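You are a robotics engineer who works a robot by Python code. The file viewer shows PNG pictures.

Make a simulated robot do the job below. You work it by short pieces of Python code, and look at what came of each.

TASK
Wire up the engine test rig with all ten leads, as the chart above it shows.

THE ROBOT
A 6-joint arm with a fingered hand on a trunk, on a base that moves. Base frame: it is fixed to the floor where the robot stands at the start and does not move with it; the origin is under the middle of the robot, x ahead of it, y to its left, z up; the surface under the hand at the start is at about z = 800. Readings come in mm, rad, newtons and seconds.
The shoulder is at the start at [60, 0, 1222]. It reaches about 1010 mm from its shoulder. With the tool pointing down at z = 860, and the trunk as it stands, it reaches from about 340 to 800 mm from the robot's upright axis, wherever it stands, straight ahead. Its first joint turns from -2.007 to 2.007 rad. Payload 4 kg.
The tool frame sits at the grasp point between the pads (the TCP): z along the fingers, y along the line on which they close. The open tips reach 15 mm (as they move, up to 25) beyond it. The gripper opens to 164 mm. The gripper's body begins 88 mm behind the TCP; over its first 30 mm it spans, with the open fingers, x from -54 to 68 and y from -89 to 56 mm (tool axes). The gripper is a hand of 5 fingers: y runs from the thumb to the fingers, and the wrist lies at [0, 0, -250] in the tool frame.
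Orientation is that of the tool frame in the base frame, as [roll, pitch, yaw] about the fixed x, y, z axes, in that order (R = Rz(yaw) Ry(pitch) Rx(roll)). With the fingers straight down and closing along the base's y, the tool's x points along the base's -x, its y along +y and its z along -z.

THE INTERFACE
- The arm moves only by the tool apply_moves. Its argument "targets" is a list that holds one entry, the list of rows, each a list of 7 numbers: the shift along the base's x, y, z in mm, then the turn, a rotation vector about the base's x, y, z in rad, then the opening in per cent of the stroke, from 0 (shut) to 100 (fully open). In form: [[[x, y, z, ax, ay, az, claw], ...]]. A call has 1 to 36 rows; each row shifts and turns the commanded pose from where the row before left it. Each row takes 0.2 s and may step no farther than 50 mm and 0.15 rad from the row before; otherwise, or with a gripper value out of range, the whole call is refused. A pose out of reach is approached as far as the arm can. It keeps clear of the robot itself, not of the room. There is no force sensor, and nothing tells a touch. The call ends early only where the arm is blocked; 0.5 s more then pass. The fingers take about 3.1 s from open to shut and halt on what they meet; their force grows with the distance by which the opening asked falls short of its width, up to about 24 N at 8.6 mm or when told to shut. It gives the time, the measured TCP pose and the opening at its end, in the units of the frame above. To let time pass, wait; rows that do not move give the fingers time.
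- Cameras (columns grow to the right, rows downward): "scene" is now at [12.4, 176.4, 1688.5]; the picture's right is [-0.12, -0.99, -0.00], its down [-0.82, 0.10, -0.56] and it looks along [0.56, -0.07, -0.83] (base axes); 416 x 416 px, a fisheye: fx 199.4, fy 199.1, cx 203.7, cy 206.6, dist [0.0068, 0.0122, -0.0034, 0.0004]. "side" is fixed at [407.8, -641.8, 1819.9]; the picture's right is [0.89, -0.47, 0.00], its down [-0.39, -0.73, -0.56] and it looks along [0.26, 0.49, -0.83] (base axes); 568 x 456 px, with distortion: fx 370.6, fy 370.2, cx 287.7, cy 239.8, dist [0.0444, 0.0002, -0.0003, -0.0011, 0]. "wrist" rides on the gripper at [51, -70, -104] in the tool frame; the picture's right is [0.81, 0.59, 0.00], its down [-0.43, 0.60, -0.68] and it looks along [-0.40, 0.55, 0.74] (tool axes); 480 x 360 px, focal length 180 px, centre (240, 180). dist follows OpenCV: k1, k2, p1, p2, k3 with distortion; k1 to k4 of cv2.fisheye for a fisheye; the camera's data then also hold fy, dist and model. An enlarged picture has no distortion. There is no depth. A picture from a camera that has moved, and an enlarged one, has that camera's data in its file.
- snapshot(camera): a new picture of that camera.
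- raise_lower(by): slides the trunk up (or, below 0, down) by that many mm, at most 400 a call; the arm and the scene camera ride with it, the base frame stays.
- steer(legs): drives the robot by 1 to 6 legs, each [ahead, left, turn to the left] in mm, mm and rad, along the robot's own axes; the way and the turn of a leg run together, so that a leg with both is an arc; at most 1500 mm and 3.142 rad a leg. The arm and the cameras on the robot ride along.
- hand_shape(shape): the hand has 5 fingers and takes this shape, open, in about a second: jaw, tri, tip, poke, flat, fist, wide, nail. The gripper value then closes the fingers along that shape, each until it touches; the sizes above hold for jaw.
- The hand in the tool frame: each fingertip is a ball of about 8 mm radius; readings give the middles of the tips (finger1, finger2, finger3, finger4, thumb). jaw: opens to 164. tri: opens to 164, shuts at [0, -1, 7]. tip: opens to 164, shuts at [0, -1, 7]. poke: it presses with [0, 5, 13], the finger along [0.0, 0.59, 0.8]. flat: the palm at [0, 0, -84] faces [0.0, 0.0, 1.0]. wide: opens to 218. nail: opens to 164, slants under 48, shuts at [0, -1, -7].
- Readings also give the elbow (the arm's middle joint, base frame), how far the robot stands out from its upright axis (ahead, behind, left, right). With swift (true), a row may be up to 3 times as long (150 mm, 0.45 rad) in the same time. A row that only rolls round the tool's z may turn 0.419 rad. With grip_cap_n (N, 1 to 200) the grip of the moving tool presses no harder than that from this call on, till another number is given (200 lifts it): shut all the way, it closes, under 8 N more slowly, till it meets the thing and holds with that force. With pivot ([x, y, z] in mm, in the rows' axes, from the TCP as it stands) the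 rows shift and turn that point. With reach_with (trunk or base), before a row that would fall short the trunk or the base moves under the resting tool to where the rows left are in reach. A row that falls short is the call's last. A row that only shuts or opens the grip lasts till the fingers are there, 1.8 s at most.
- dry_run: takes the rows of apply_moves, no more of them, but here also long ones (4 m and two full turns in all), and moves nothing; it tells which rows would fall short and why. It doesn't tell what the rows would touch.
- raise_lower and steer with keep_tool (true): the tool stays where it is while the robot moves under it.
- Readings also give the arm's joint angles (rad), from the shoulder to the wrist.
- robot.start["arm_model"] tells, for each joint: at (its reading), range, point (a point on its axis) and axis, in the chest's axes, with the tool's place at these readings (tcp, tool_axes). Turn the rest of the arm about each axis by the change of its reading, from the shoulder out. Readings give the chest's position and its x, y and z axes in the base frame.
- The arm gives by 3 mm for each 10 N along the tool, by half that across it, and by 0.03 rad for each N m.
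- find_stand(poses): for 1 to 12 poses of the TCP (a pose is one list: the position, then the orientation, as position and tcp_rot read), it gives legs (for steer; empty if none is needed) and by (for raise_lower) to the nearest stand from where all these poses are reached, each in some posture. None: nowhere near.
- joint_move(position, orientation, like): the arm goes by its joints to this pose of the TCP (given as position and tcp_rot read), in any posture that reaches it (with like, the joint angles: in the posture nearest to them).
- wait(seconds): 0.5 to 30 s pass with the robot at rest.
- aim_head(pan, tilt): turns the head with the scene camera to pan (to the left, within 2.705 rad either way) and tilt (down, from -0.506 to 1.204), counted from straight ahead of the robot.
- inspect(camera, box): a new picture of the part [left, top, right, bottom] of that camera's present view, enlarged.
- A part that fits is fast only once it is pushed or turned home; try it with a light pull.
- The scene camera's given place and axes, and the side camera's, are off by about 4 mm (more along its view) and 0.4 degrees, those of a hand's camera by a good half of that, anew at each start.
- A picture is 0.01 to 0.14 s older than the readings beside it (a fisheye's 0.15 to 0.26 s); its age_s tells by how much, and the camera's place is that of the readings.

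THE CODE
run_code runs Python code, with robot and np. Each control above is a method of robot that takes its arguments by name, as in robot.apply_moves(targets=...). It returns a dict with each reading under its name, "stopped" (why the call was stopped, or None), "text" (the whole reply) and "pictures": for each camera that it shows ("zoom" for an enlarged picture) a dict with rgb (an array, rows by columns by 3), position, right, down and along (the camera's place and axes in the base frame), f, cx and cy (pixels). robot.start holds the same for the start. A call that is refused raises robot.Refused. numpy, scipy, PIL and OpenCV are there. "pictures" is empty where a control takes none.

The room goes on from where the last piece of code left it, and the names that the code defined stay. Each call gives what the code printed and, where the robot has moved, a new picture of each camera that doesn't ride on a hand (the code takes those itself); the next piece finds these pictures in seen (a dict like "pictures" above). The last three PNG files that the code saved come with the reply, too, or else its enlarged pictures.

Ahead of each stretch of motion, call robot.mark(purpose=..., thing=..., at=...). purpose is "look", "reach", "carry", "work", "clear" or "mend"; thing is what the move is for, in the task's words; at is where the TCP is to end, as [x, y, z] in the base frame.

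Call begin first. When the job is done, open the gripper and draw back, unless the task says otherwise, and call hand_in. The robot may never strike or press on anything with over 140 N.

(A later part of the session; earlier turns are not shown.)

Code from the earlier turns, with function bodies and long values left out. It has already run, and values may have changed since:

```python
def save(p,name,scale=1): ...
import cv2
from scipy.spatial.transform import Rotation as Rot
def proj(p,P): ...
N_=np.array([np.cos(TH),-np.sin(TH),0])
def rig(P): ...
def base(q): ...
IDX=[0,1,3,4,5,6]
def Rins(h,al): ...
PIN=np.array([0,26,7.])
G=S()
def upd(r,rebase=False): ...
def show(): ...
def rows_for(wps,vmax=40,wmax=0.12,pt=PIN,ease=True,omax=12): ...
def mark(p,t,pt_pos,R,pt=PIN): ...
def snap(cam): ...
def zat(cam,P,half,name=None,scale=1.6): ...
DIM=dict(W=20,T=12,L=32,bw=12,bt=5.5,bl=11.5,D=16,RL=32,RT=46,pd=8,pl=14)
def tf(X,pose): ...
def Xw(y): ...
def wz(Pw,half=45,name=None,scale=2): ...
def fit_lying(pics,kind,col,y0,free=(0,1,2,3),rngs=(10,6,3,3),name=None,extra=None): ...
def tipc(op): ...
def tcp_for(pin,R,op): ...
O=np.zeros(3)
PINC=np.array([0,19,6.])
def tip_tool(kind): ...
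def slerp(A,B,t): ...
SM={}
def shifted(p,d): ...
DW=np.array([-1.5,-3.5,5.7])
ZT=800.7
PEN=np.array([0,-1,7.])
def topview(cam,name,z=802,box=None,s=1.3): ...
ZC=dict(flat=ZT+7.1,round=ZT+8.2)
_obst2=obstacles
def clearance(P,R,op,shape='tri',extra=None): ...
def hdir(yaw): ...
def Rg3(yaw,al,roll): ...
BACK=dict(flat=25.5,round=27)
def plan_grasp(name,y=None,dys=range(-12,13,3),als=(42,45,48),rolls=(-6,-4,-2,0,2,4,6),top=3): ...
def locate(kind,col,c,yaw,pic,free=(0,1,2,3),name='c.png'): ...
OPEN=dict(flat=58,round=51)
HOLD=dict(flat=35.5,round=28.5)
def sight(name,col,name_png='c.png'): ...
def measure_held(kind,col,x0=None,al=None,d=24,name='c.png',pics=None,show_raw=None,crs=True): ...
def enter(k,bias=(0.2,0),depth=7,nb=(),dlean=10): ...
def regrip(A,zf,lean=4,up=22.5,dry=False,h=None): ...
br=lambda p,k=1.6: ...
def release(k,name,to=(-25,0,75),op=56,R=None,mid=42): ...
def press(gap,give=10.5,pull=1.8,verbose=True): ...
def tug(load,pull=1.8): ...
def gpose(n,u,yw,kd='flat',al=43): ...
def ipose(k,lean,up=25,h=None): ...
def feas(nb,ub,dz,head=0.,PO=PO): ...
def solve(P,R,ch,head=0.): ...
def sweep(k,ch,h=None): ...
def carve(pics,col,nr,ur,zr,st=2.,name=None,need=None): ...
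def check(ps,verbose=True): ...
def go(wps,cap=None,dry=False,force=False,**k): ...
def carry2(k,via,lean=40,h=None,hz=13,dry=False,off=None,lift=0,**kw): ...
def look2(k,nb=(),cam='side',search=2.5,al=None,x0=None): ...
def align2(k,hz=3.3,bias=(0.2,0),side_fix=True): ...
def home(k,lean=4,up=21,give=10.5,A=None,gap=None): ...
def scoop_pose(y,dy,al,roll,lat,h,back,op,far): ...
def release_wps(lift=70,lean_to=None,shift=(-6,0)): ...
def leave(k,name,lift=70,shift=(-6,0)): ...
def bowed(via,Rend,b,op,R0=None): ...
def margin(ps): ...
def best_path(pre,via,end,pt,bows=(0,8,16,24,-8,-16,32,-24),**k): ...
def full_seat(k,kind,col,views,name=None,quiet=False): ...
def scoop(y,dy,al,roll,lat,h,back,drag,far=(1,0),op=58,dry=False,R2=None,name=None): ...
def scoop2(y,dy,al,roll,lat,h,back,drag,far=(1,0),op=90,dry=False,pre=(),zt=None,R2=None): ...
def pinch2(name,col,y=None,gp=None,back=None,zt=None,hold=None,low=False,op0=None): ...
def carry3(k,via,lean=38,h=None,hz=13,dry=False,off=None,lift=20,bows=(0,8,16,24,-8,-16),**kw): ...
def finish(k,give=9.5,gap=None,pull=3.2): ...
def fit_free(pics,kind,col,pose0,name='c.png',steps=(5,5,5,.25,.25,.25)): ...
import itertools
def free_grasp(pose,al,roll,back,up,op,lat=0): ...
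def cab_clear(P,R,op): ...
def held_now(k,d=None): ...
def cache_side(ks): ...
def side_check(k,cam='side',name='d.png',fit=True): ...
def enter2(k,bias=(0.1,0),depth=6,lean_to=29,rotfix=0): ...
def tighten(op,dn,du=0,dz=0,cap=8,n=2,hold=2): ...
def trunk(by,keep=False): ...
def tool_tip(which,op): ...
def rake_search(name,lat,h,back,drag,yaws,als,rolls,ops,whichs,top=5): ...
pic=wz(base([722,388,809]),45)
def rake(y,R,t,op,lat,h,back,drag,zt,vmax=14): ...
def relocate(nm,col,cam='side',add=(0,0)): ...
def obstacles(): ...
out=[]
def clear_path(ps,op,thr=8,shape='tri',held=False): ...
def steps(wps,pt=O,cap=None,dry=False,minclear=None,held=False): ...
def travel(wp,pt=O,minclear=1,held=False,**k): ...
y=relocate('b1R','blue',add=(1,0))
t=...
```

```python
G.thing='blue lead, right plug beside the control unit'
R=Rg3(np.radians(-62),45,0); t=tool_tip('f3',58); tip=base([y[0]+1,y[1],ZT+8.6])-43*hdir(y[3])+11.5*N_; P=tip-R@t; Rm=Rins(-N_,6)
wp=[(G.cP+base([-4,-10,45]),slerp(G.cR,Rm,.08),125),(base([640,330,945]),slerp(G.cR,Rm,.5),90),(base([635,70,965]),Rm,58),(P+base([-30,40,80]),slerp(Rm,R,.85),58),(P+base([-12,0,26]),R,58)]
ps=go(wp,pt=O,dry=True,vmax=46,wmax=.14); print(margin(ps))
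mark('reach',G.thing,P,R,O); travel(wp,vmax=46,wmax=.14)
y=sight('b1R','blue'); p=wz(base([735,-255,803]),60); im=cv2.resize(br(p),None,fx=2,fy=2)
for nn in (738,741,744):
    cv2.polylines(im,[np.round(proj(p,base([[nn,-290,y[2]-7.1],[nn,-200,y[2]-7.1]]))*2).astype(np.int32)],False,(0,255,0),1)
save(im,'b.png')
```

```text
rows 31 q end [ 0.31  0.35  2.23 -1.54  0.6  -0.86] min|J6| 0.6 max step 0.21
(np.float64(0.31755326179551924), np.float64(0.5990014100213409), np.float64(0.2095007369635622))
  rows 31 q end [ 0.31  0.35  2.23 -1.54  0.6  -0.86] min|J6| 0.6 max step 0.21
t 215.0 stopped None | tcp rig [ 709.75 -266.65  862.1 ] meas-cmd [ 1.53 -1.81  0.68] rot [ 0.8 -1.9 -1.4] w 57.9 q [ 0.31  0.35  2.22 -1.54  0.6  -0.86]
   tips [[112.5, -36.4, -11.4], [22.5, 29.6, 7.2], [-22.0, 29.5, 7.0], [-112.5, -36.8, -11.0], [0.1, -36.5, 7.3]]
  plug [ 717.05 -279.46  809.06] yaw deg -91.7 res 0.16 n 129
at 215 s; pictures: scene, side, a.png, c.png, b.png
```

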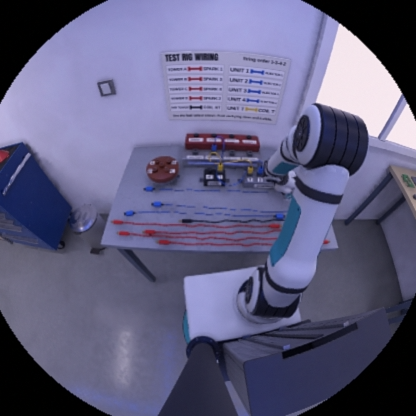

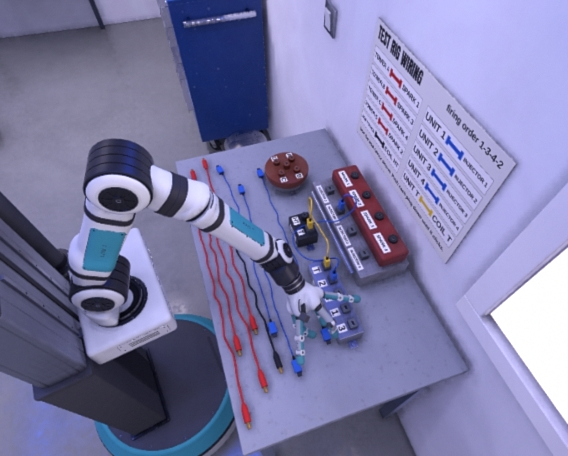

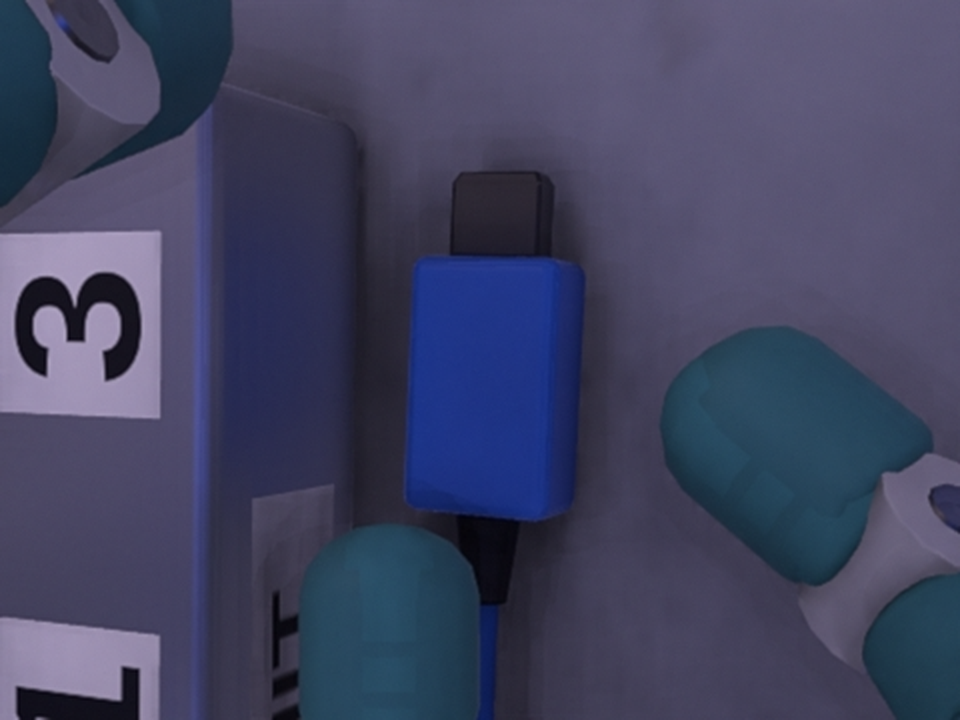

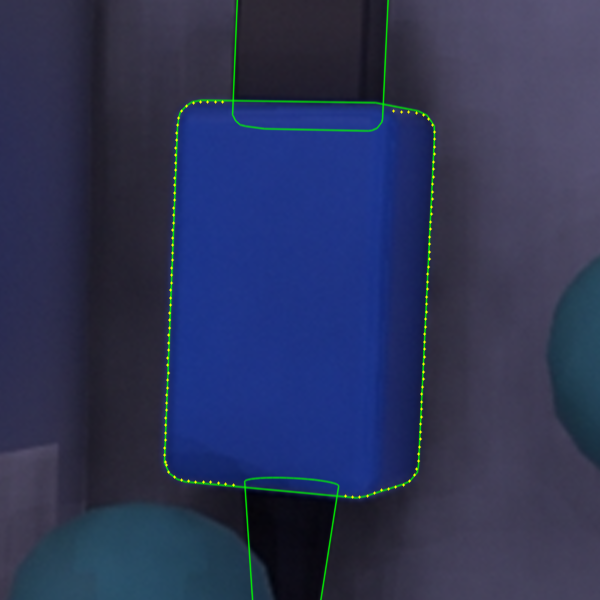

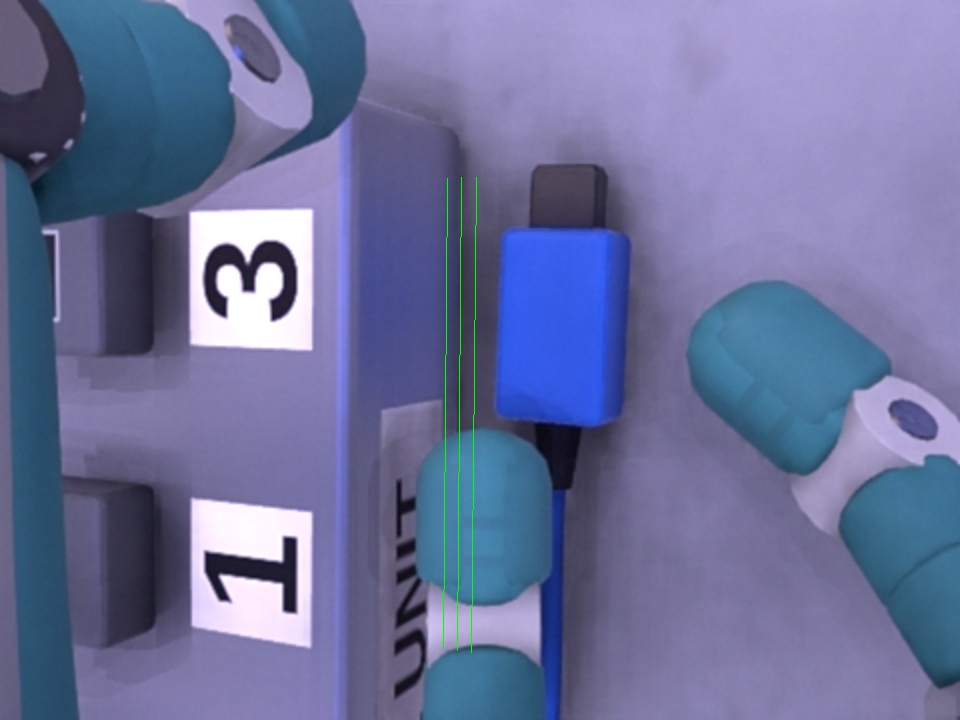

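```python
import inspect as _i
topview('side','t.png')
p=snap('wrist'); save(p['rgb'],'w.png',2)
p=snap('side'); save(p['rgb'],'s.png',2)
print(G.lying); print(G.y); print(rig(G.P), G.q, G.open)
print(DIM,BACK,OPEN,HOLD,ZC,PINC,PEN,PIN)
```

```text
{'b1L': (721.6, 406, 1.571, 'flat'), 'b1R': (np.float64(719.0695170253291), np.float64(-283.2852290816698), np.float64(-1.599726451783374), 'flat'), 'b3L': (np.float64(634.0922695164664), np.float64(351.3260868319963), np.float64(1.5711699144962963), 'flat'), 'b3R': (np.float64(612.0), np.float64(-322.8), np.float64(-1.6057029118347832), 'flat'), 'b4L': (582, 472, 1.68, 'flat'), 'b4R': (np.float64(586.0), np.float64(-215.8), np.float64(-1.5882496193148399), 'flat'), 'kL': (np.float64(553.5), np.float64(221.2), np.float64(1.5707963267948966), 'round'), 'kR': (np.float64(570.3), np.float64(-309.8), np.float64(-1.5533430342749532), 'round'), 'r1L': (np.float64(536.0), np.float64(522.2), np.float64(1.5707963267948966), 'round'), 'r1R': (np.float64(536.0), np.float64(-188.3), np.float64(-1.5707963267948966), 'round'), 'r2L': (np.float64(496.3), np.float64(366.2), np.float64(1.6057029118347832), 'round'), 'r2R': (np.float64(518.0), np.float64(-343.8), np.float64(-1.5533430342749532), 'round'), 'r3L': (np.float64(483.4), np.float64(479.2), np.float64(1.5707963267948966), 'round'), 'r3R': (np.float64(477.5), np.float64(-231.8), np.float64(-1.5707963267948966), 'round'), 'r4L': (np.float64(454.7), np.float64(301.2), np.float64(1.5707963267948966), 'round'), 'r4R': (np.float64(455.0), np.float64(-409.8), np.float64(-1.5707963267948966), 'round')}
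[ 717.05 -279.46  809.06   -1.6 ]
[ 709.75 -266.65  862.1 ] [ 0.31  0.35  0.    2.22 -1.54  0.6  -0.86] 58.0
{'W': 19.6, 'T': 14.2, 'L': 32.8, 'bw': 12.0, 'bt': 6.8, 'bl': 10.9, 'D': 16, 'RL': 32, 'RT': 46, 'pd': 8, 'pl': 14, 'r': 2, 'br': 1.2} {'flat': 25.5, 'round': 27} {'flat': 58, 'round': 51} {'flat': 35.5, 'round': 28.5} {'flat': 807.8000000000001, 'round': 808.9000000000001} [ 0. 19.  6.] [ 0. -1.  7.] [ 0. 26.  7.]
at 215 s; pictures: t.png, w.png, s.png
```

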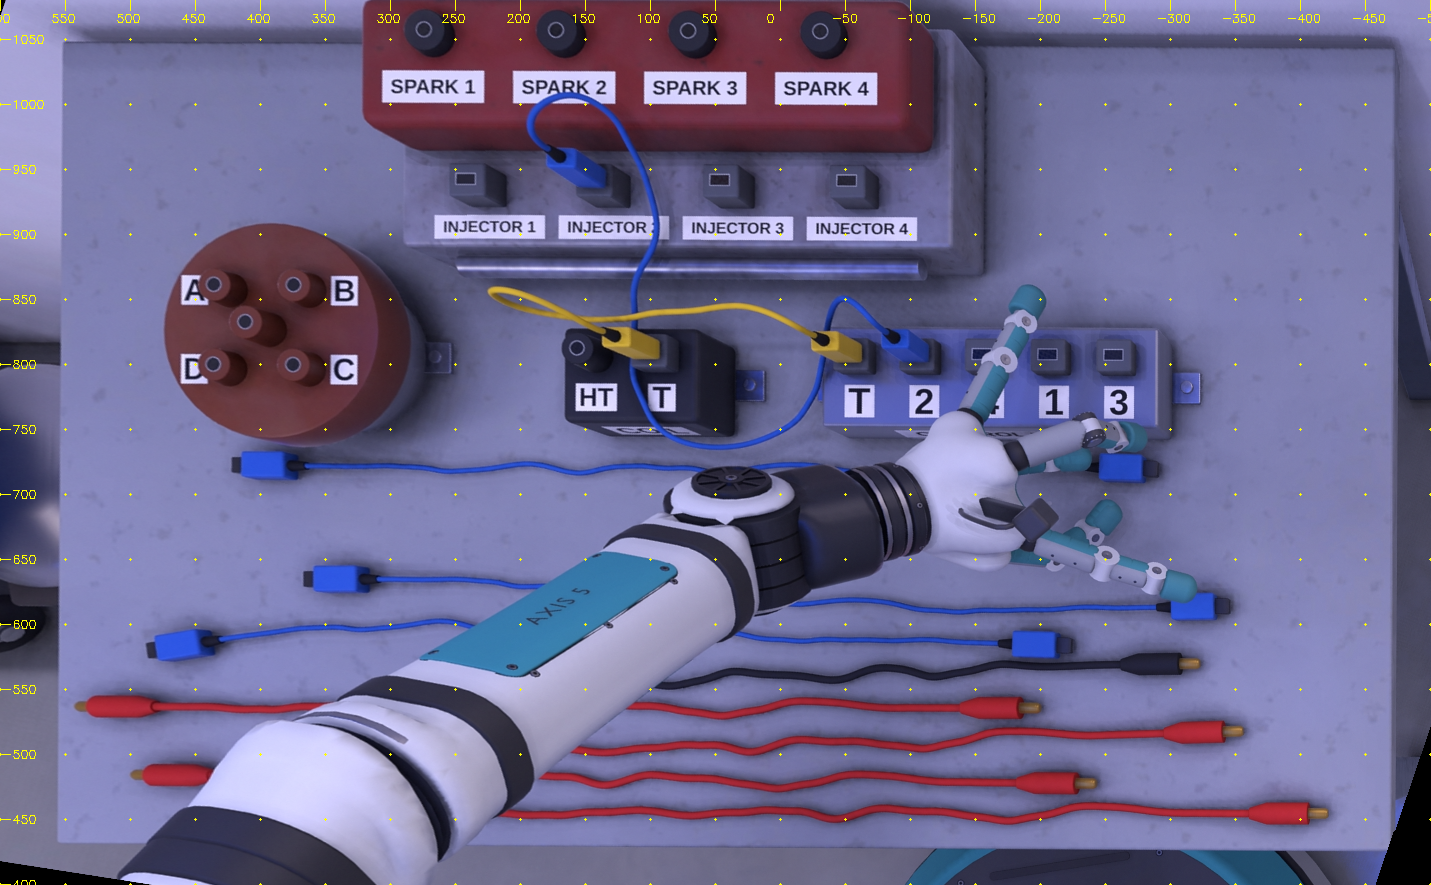

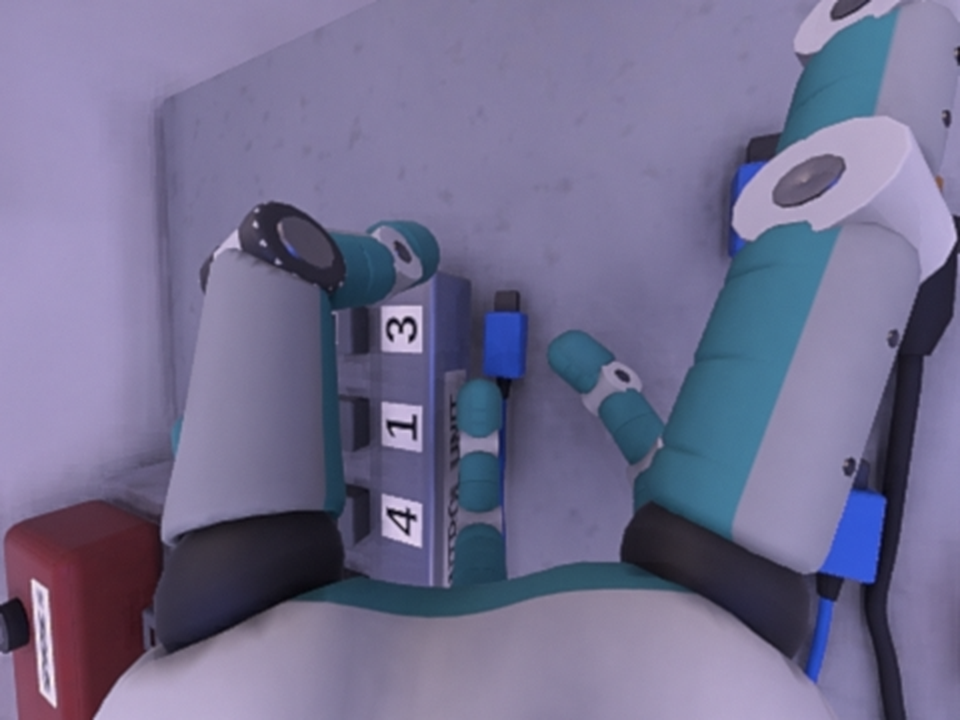

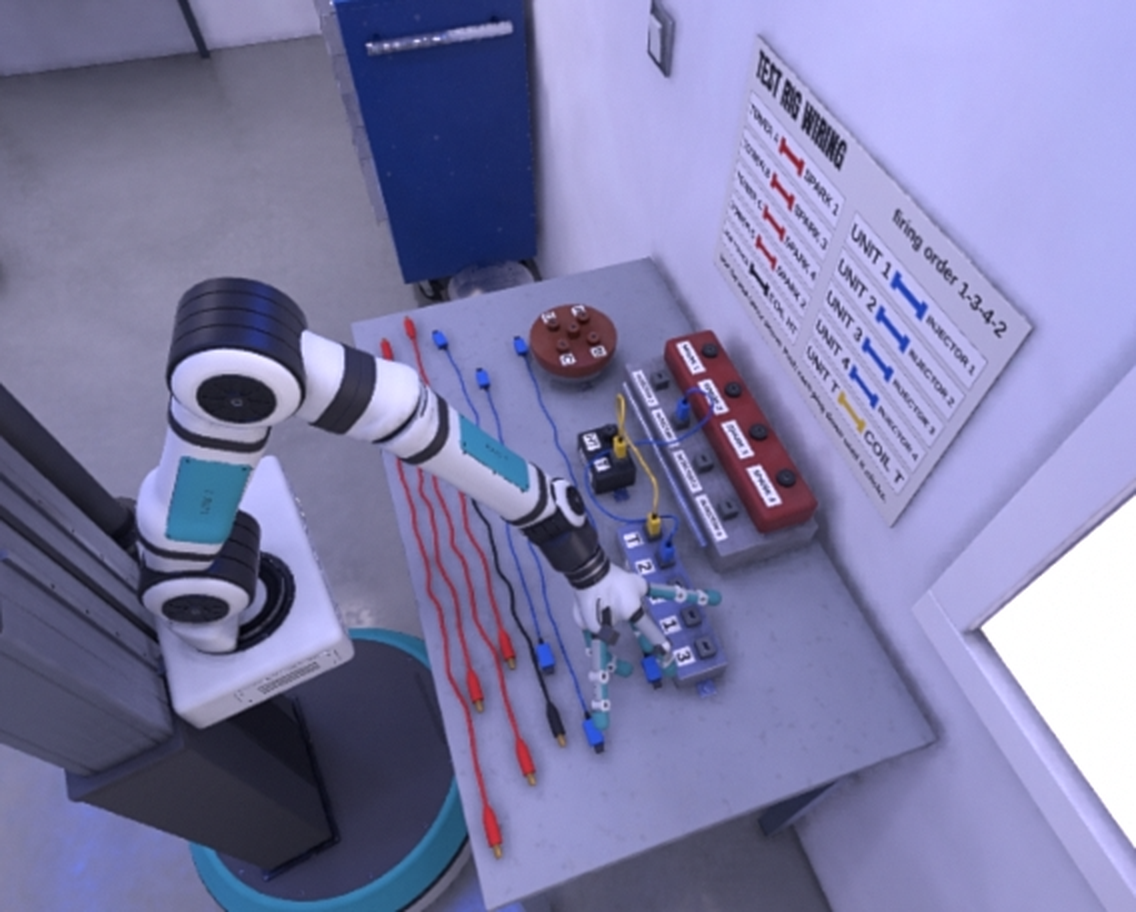

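```python
y=G.y; t=tool_tip('f3',58); R=G.cR
print('f3 now',rig(G.cP+R@t),'tips',[rig(G.P+G.R@x) for x in G.tips])
spot=base([y[0],y[1],ZT+8.6])-43*hdir(y[3])+12.5*N_
print('spot',rig(spot))
G.target='b1R'
for d in (0,-10,-25,-48):
    P=spot+d*N_-R@t
    print(d,{k:round(v,1) for k,v in clearance(P,R,58).items() if v<8})
```

```text
f3 now [ 719.81 -240.3   835.3 ] tips [array([ 618.56, -334.96,  895.68]), array([ 682.5 , -263.16,  836.03]), array([ 721.79, -242.27,  836.33]), array([ 817.64, -230.12,  896.13]), array([ 724.12, -294.07,  882.75])]
spot [ 730.82 -236.48  809.3 ]
0 {(np.str_('f3'), 'table'): np.float64(0.6), (np.str_('f2'), 'table'): np.float64(0.6), (np.str_('f3'), 'unit'): np.float64(1.3)}
-10 {(np.str_('f3'), 'table'): np.float64(0.6), (np.str_('f2'), 'table'): np.float64(0.6)}
-25 {(np.str_('f3'), 'table'): np.float64(0.6), (np.str_('f2'), 'table'): np.float64(0.6), (np.str_('f4'), 'U1'): np.float64(7.3)}
-48 {(np.str_('f3'), 'table'): np.float64(0.6), (np.str_('f2'), 'table'): np.float64(0.6), (np.str_('f4'), 'U1'): np.float64(7.5)}
at 215 s; pictures: none, as the robot has not moved
```

```python
G.thing='blue lead for UNIT 1 - INJECTOR 1'
spot=base([y[0],y[1],ZT+8.0])-43*hdir(y[3])+11.3*N_
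R=G.cR; op=58
mark('work',G.thing,spot-48*N_,R,t)
wps=[(spot+[0,0,17]-1.5*N_,R,op),(spot+[0,0,6],R,op),(spot,R,op),(spot,R,op),(spot-8*N_,R,op),(spot-22*N_,R,op),(spot-36*N_,R,op),(spot-45*N_,R,op),(spot-48*N_,R,op)]
steps(wps,pt=t)
print([rig(G.P+G.R@x) for x in G.tips])
p=snap('wrist'); save(p['rgb'],'w.png',2)
zat('side',base([690,-260,805]),40,'s.png');
```

```text
t 217.8 stopped None | tcp rig [ 670.52 -260.41  834.9 ] meas-cmd [0.5  0.6  0.08] rot [ 0.3 -1.  -1.4] w 57.9 q [ 0.31  0.35  2.34 -1.71  0.61 -0.65]
   tips [[112.5, -36.4, -11.4], [22.5, 29.6, 7.2], [-22.0, 29.5, 7.0], [-112.5, -36.8, -11.0], [0.1, -36.5, 7.3]]
[array([ 579.36, -328.72,  868.59]), array([ 643.25, -256.95,  808.85]), array([ 682.54, -236.05,  809.11]), array([ 778.44, -223.87,  868.82]), array([ 684.91, -287.83,  855.55])]
at 218 s; pictures: scene, side, w.png, s.png
```

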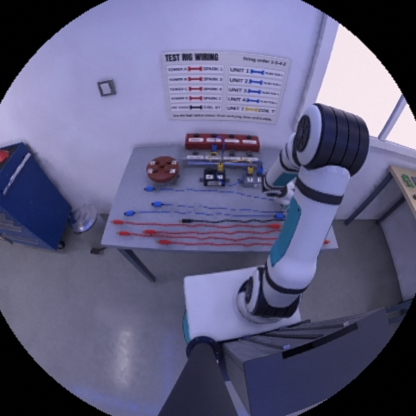

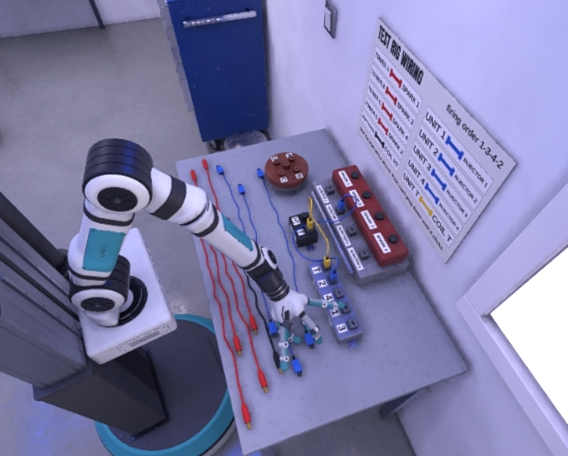

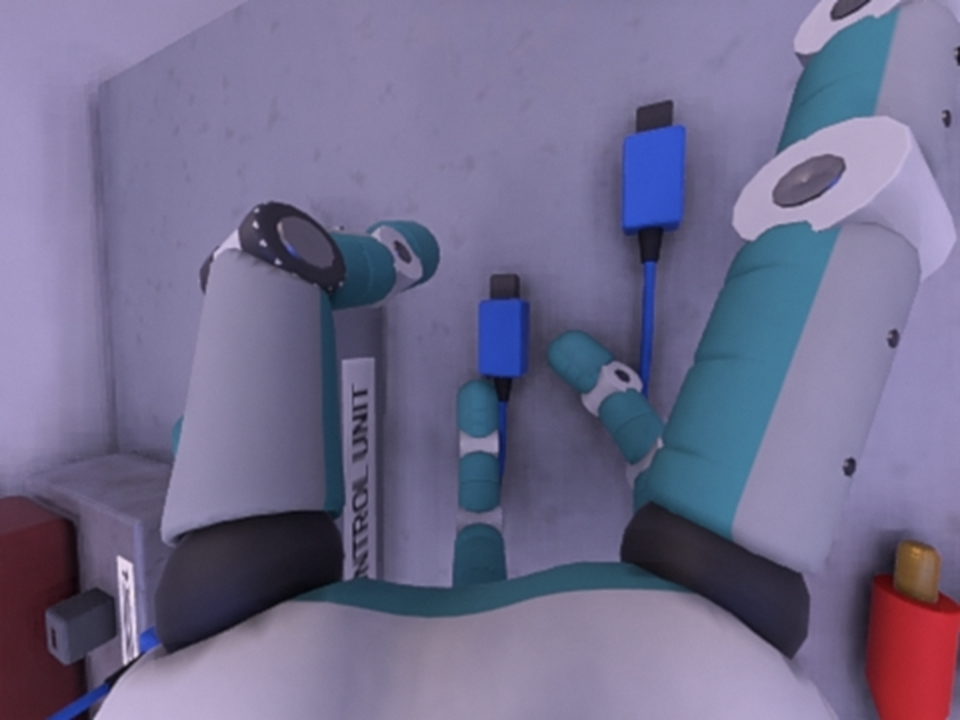

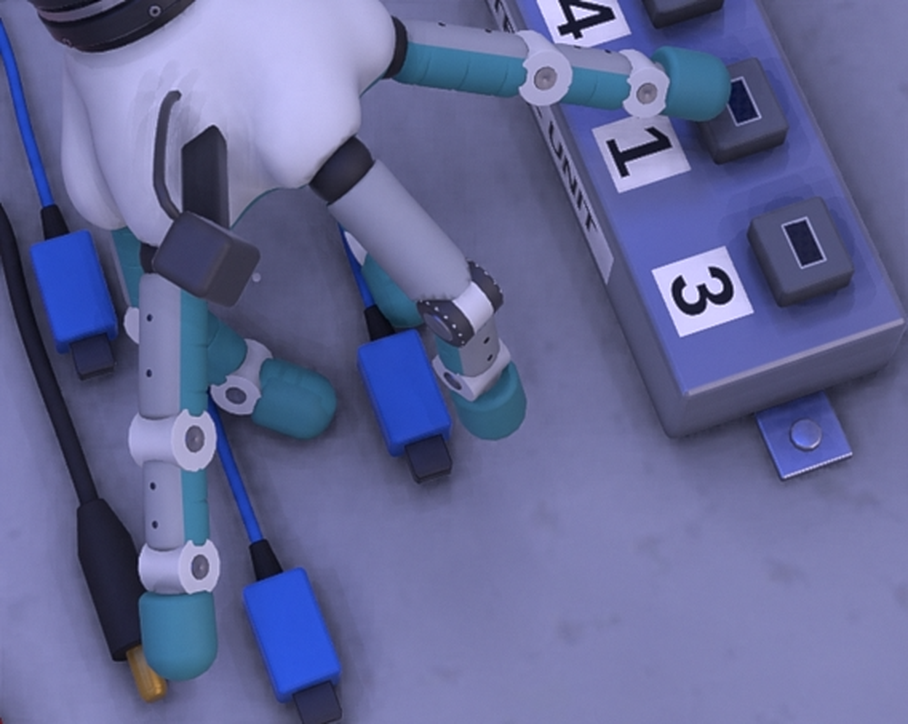

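```python
G.lying['b1R']=(671,-280,-1.6,'flat')
y=sight('b1R','blue'); print(y)
G.lying['b1R']=(y[0],y[1],y[3],'flat')
gp=plan_grasp('b1R')
```

```text
plug [ 669.95 -279.34  809.66] yaw deg -90.0 res 0.15 n 154
[ 669.95 -279.34  809.66   -1.57]
   5.3 (-6, 42, 0, {})
   5.2 (0, 42, 2, {})
   5.2 (-6, 45, 0, {})
at 218 s; pictures: a.png, c.png
```

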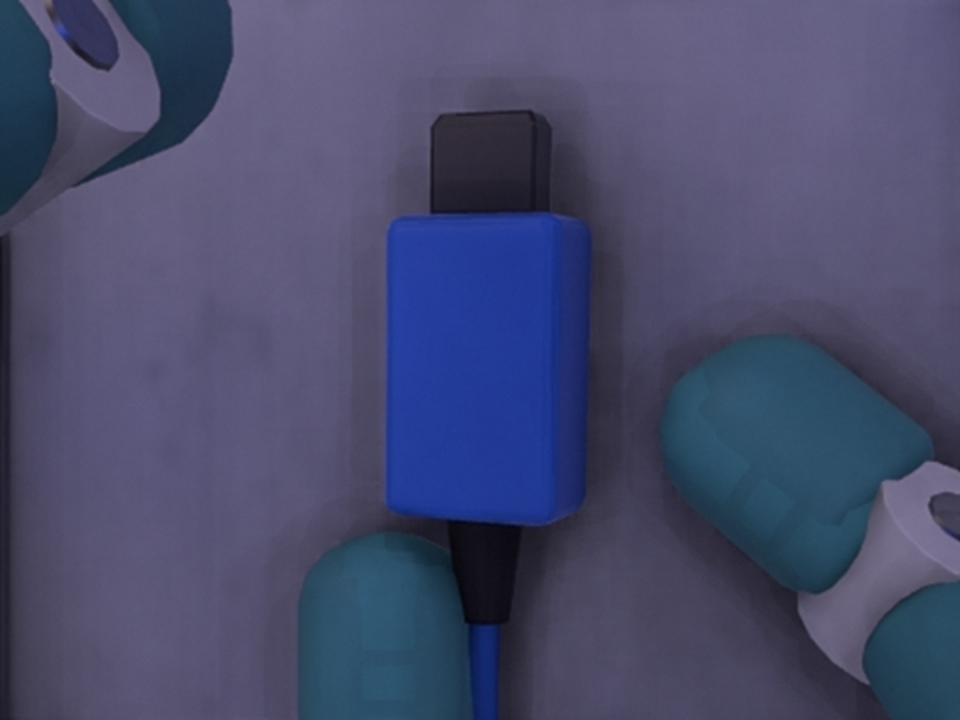

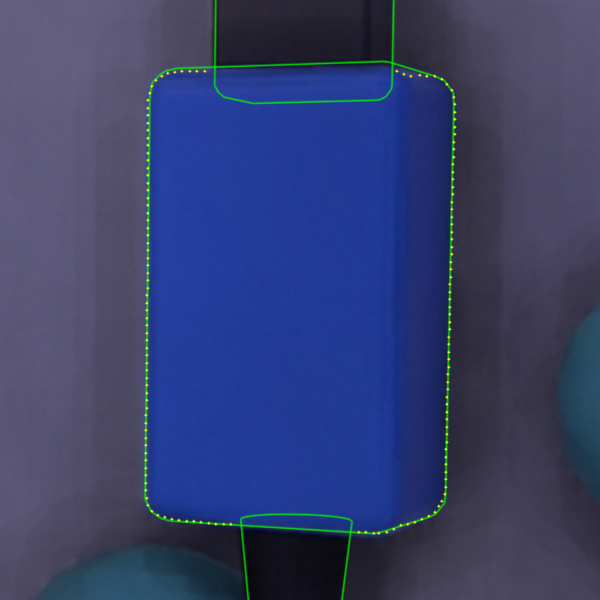

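```python
def pinch2(name,col,y=None,gp=None,back=None,zt=None,hold=None,low=False,op0=None,bump=(0,0,0)):
    y=G.y if y is None else y; kd=G.lying[name][3]; gp=G.gp if gp is None else gp; a0=hdir(y[3]); R=Rg3(y[3]+np.radians(gp[0]),gp[1],gp[2]); G.target=name
    zt=np.clip(y[2]-(ZC[kd]-ZT)-.7,ZT-2,ZT+.3) if zt is None else zt; back=back or BACK[kd]; pin=base([y[0],y[1],zt+(7.0 if kd=='flat' else 7.6)])-back*a0; op=OPEN[kd]; h=hold or HOLD[kd]
    if low:
        p0=G.cP+G.cR@tipc(G.open); o1=(G.open+op)/2; R1=slerp(G.cR,R,.5)
        wp=[(tcp_for(p0*.6+pin*.4+[0,0,1]+base(bump),R1,o1),R1,o1)]
    else: wp=[(tcp_for(pin+[0,0,9],R,op),R,op)]
    wp+=[(tcp_for(pin+[0,0,1],R,op),R,op),(tcp_for(pin,R,op-6.5),R,op-6.5),(tcp_for(pin,R,op-12.5),R,op-14),(tcp_for(pin,R,op-15),R,h+3.6),(tcp_for(pin,R,op-15),R,h)]
    clear_path([(w[0],w[1]) for w in wp[1:2]],op,thr=3)
    mark('reach',G.thing,wp[-1][0],R,O); go(wp,pt=O,vmax=10,omax=7.5,ease=False); G.kind,G.col=kd,col; G.lying.pop(name)
    return measure_held(kd,col,al=gp[1]+2,d=back,show_raw='a.png')
pinch2('b1R','blue',gp=(-3,42,1),low=True,bump=(3,0,0))
```

```text
near: {'f2-table': (-0.1, 0), 'f3-table': (0.7, 0)}
t 220.4 stopped None | tcp rig [ 670.11 -264.93  831.  ] meas-cmd [ 1.11 -0.36  0.58] rot [-0.7  2.5  3.8] w 34.3 q [ 0.23  0.53  2.07 -1.17  0.94 -0.66]
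   tips [[109.8, -35.9, -9.1], [17.7, 22.6, 7.6], [-17.0, 21.4, 8.5], [-112.2, -35.6, -10.3], [-0.7, -24.0, 6.1]]
  held: face [ 1.93  4.09 27.6 ] alpha,lean,roll [41.98  1.47 -1.16] | pinch behind face 26.5 off axis [-0.9   0.22  0.  ] (np.float64(0.19), 242)
at 220 s; pictures: scene, side, a.png, c.png
```

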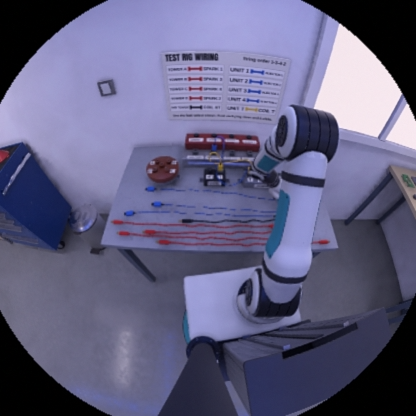

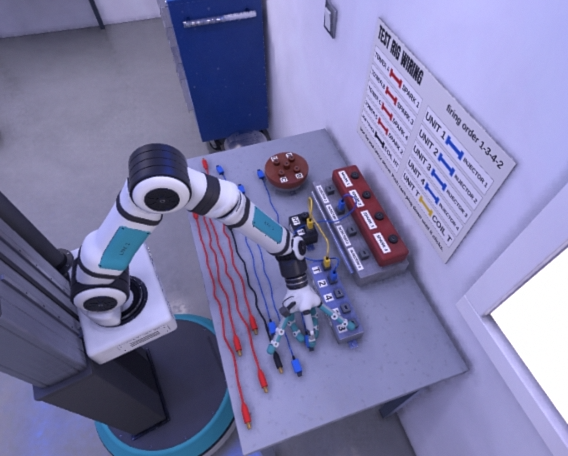

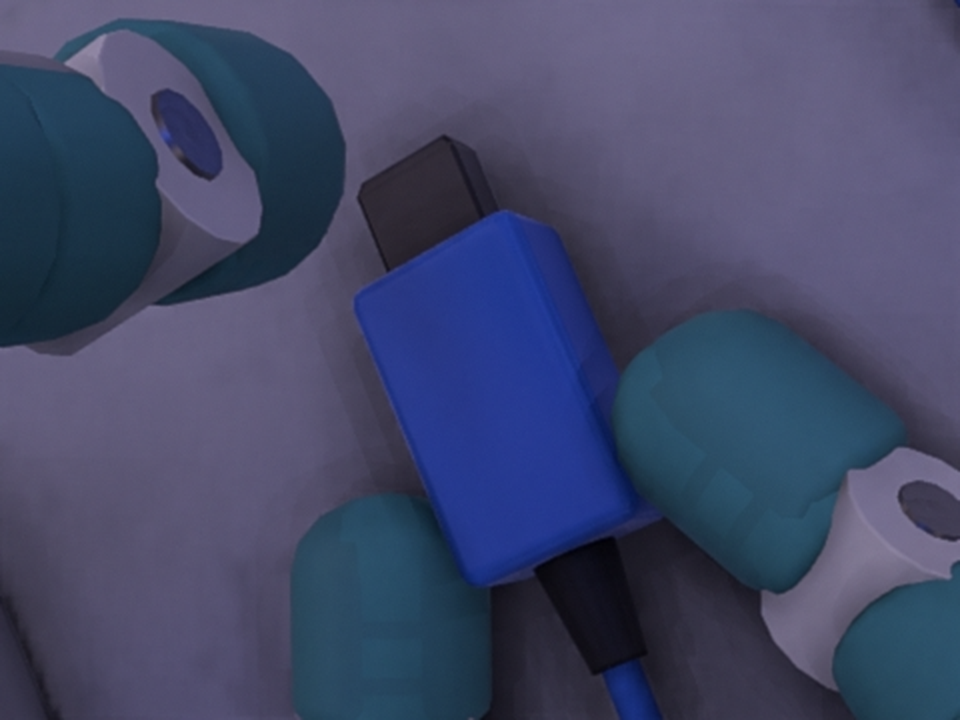

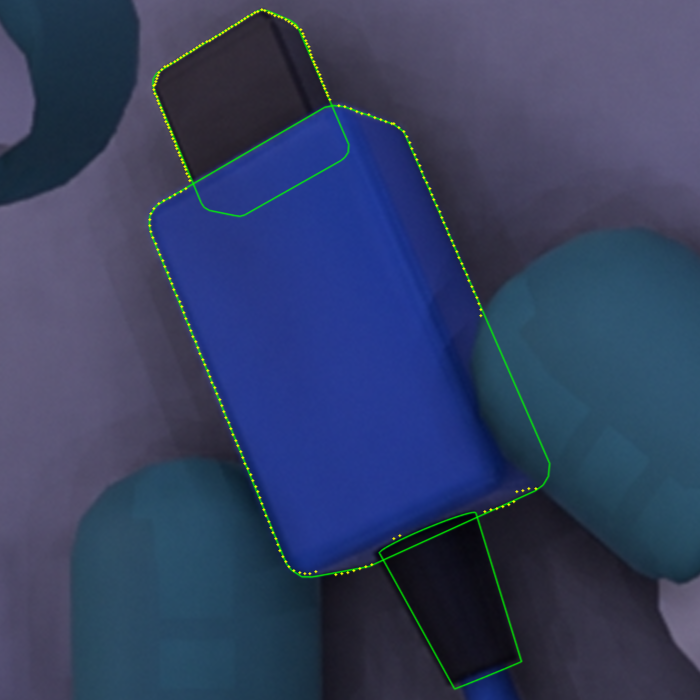

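```python
print(rig(G.cP+G.cR@tip_tool('flat')))
via=[((680,-300,862),.2),((715,-290,893),.6),((760,-268,890),.95)]
ps=carry3('U1',via,lean=38,dry=True,off=(-3,-4.5,6.5))
print(G.qs)
```

```text
[ 665.66 -293.11  808.88]
  bow 0 margin 0.42 min|J6| 0.24 step 0.22
  rows 20 q end [ 0.56  0.28  2.14  1.18  0.24 -1.5 ] min|J6| 0.24 max step 0.22
[[ 0.23  0.48  2.07 -1.12  0.94 -0.7 ]
 [ 0.26  0.43  2.07 -1.05  0.92 -0.72]
 [ 0.3   0.4   2.04 -0.96  0.89 -0.75]
 [ 0.33  0.37  2.02 -0.88  0.86 -0.77]
 [ 0.36  0.34  2.01 -0.79  0.83 -0.78]
 [ 0.39  0.32  1.99 -0.7   0.8  -0.79]
 [ 0.42  0.29  1.99 -0.61  0.77 -0.8 ]
 [ 0.45  0.27  1.98 -0.52  0.74 -0.81]
 [ 0.49  0.26  1.98 -0.43  0.71 -0.82]
 [ 0.52  0.24  1.98 -0.33  0.67 -0.83]
 [ 0.54  0.23  1.99 -0.23  0.63 -0.85]
 [ 0.57  0.22  2.   -0.12  0.58 -0.87]
 [ 0.6   0.21  2.02  0.01  0.54 -0.9 ]
 [ 0.63  0.21  2.04  0.14  0.49 -0.95]
 [ 0.65  0.2   2.07  0.3   0.44 -1.02]
 [ 0.66  0.21  2.09  0.48  0.4  -1.11]
 [ 0.67  0.21  2.11  0.7   0.36 -1.23]
 [ 0.63  0.23  2.13  0.88  0.31 -1.3 ]
 [ 0.57  0.25  2.13  1.05  0.25 -1.38]
 [ 0.56  0.28  2.14  1.18  0.24 -1.5 ]]
at 220 s; pictures: none, as the robot has not moved
```

```python
tt=tip_tool('flat'); Ri=ps[-1][1]; op=G.open
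t0=G.cP+G.cR@tt
wp=[(t0+[0,0,20],slerp(G.cR,Ri,.02),op)]+[(base(p),slerp(G.cR,Ri,s),op) for p,s in [((680,-300,862),.2),((715,-285,893),.6),((762,-262,885),.97)]]
mark('carry',G.thing,base(SM['U1']+G.off),Ri,tt)
travel(wp,pt=tt,held=True)
measure_held('flat','blue',x0=G.hx)
topview('side','t.png');
```

```text
rows 18 q end [ 0.66  0.22  2.14  0.93  0.32 -1.37] min|J6| 0.32 max step 0.23
t 224.5 stopped None | tcp rig [ 743.96 -262.12  915.1 ] meas-cmd [ 0.32  0.58 -0.75] rot [-5.1  4.9  3.9] w 36.1 q [ 0.66  0.22  2.14  0.9   0.32 -1.35]
   tips [[109.8, -35.9, -9.1], [16.5, 21.0, 6.5], [-15.3, 21.3, 6.6], [-112.2, -35.6, -10.3], [0.4, -26.0, 6.4]]
  held: face [ 1.08  1.1  25.15] alpha,lean,roll [49.26  0.77 -0.49] | pinch behind face 27.3 off axis [-0.1  -1.01  0.  ] (np.float64(0.19), 249)
at 224 s; pictures: scene, side, c.png, t.png
```

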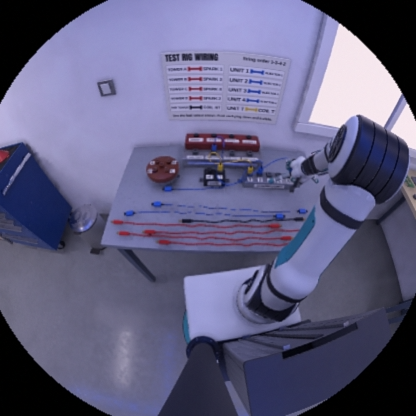

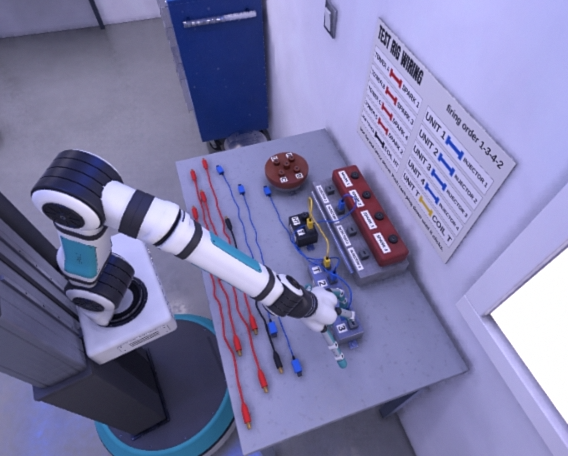

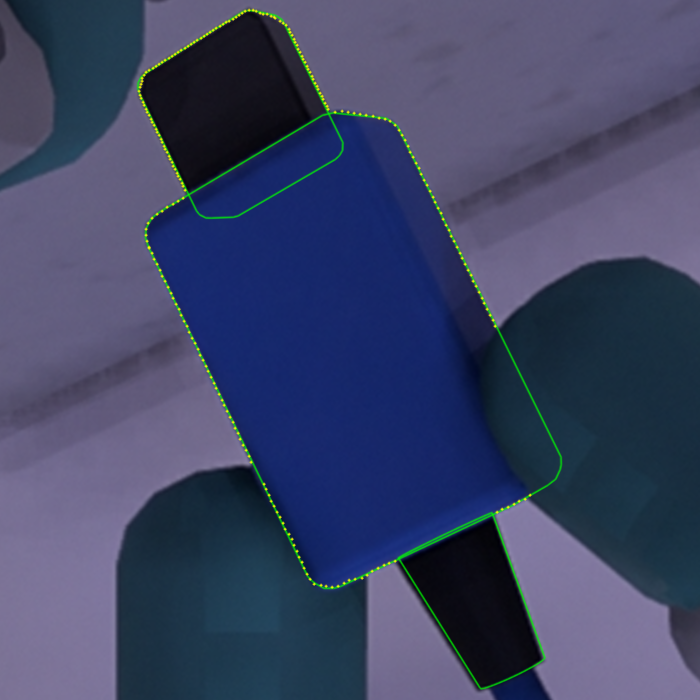

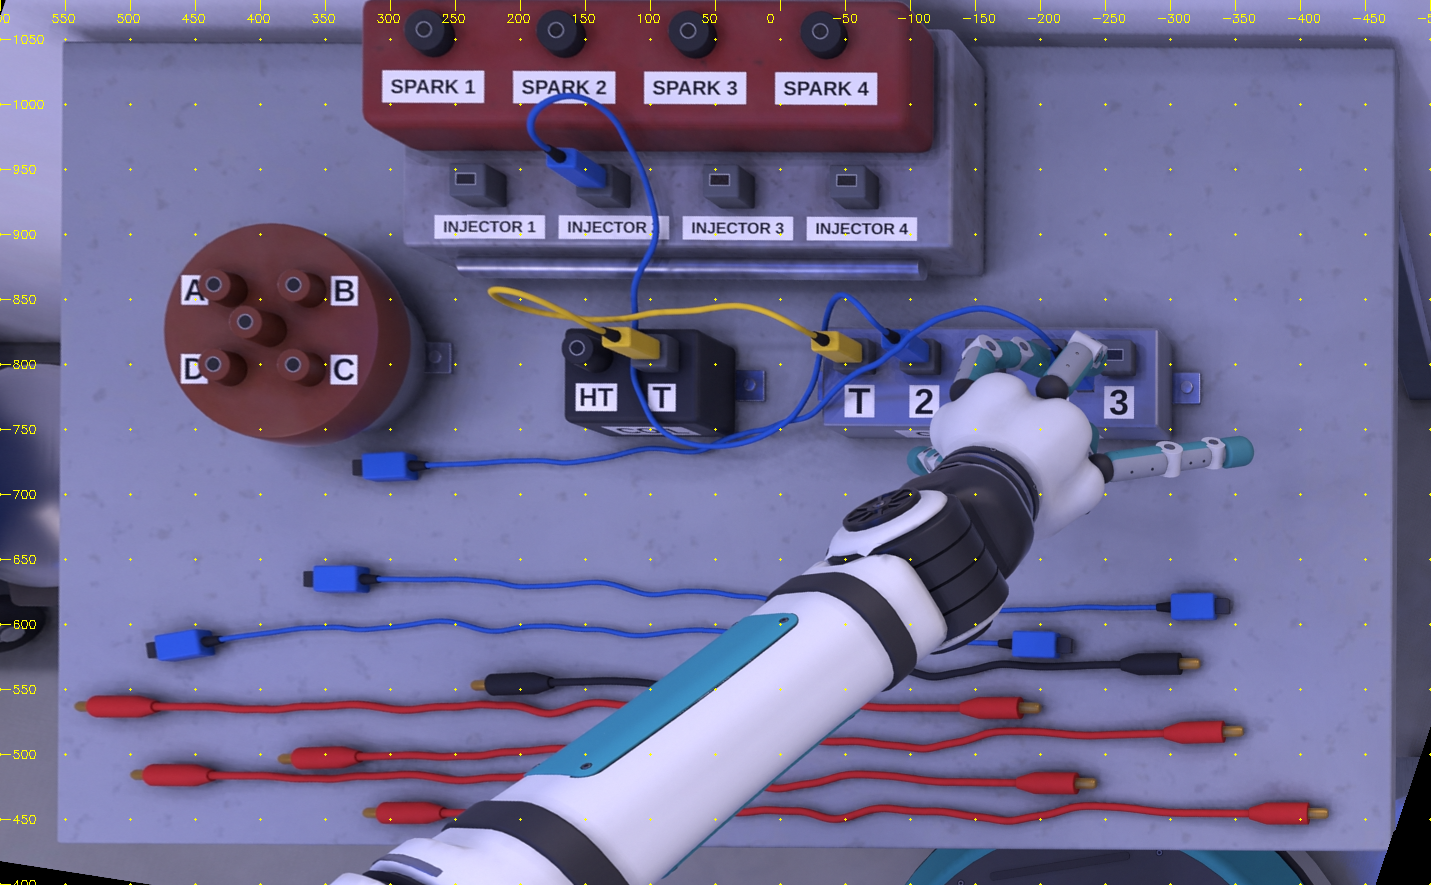

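```python
tt=tip_tool('flat'); t0=G.cP+G.cR@tt; print(rig(t0))
wp=[(t0+base([0,-45,4]),G.cR,G.open),(t0+base([3,-82,3]),G.cR,G.open)]
mark('carry',G.thing,base(SM['U1']+G.off),Ri,tt)
travel(wp,pt=tt,held=True,vmax=28)
measure_held('flat','blue',x0=G.hx)
topview('side','t.png');
```

```text
[ 756.81 -263.05  885.51]
t 226.1 stopped None | tcp rig [ 745.73 -345.54  920.5 ] meas-cmd [-0.91 -0.84  1.65] rot [-5.1  4.9  4.9] w 36.1 q [ 0.81  0.32  1.98  0.86  0.44 -1.42]
   tips [[110.8, -36.2, -9.9], [15.6, 20.3, 6.5], [-14.1, 21.1, 5.5], [-112.2, -35.6, -10.3], [0.4, -26.0, 6.4]]
  held: face [ 1.2   0.56 24.82] alpha,lean,roll [49.75  0.94 -1.1 ] | pinch behind face 27.5 off axis [ 0.03 -1.35  0.  ] (np.float64(0.19), 237)
at 226 s; pictures: scene, side, c.png, t.png
```

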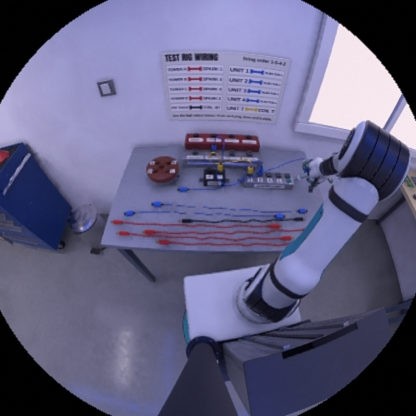

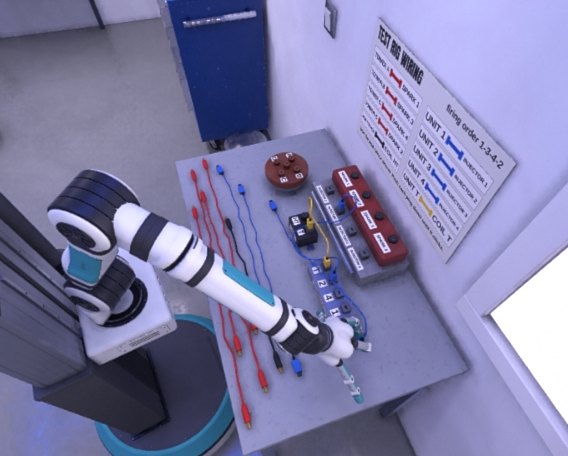

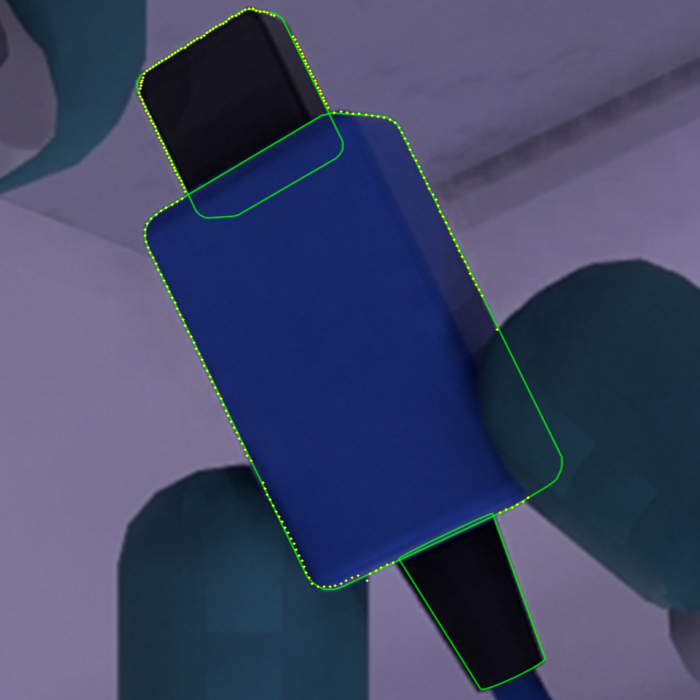

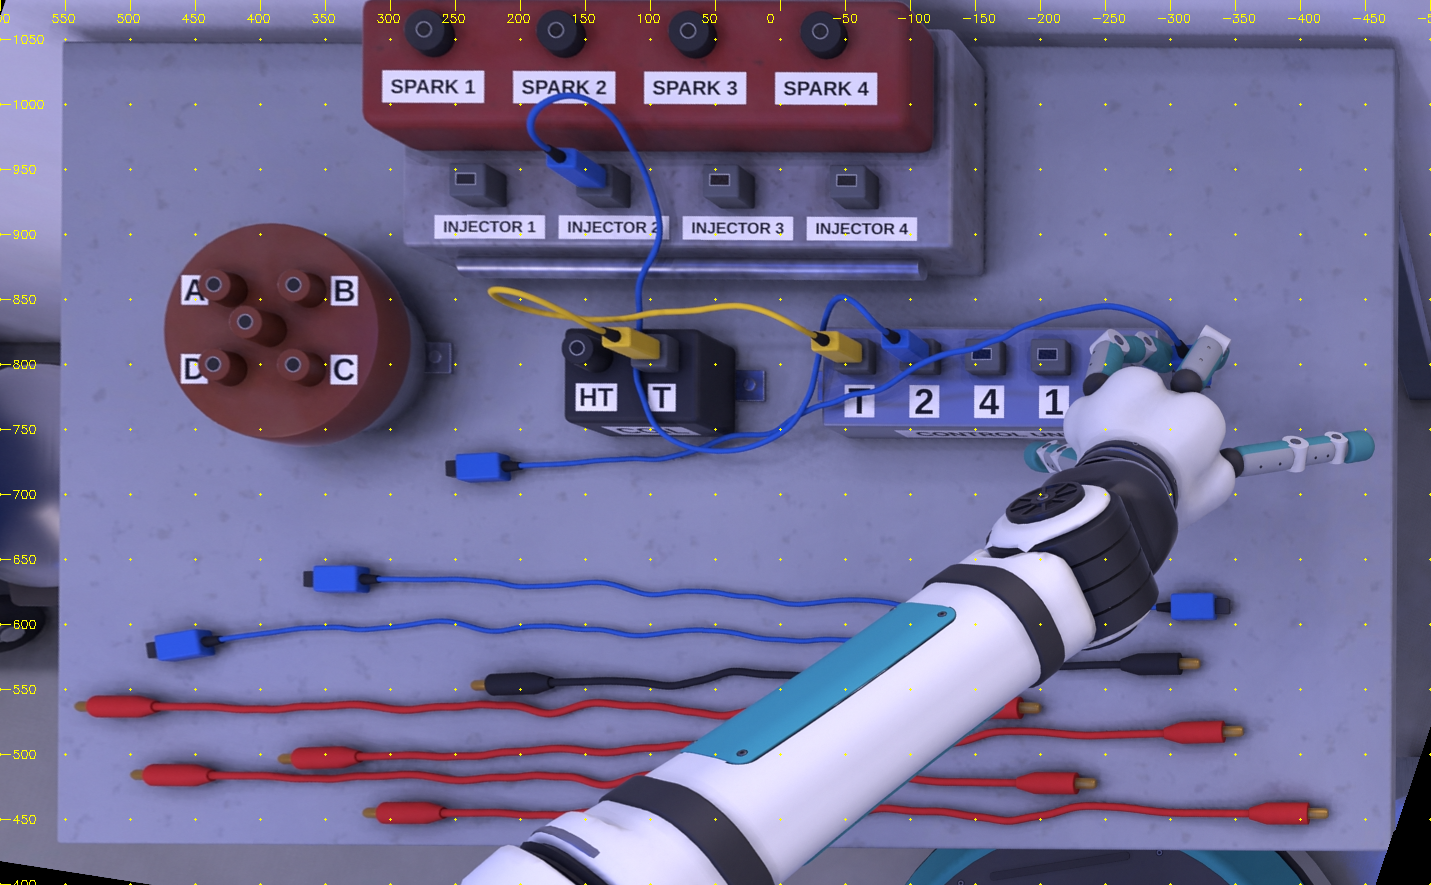

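```python
G.lying['b1L']=(720.6,242,1.571,'flat')
yy=relocate('b1L','blue'); print(G.lying['b1L'])
plan_grasp('b1L')
for du in (-10,-20,10):
    print(du); plan_grasp('b1L',y=(yy[0],yy[1]+du,yy[3],'flat'),top=1)
zat('side',base([740,0,830]),45,'s.png');
```

```text
plug [718.34 241.11 807.8 ] yaw deg 92.9 res 0.12 n 53
(np.float64(718.3410370807472), np.float64(241.11237070373593), np.float64(1.6219914341186787), 'flat')
   4.5 (-9, 48, 0, {})
   4.2 (-12, 48, 0, {})
   3.8 (-9, 48, -2, {})
-10
   0.1 (-3, 48, 0, {'f2-coil': 1.0, 'f1-cap': 4.4})
-20
   -4.1 (12, 48, -6, {'f2-coil': -0.2, 'f1-cap': -0.2})
10
   4.7 (-12, 42, 0, {})
at 226 s; pictures: c.png, s.png
```

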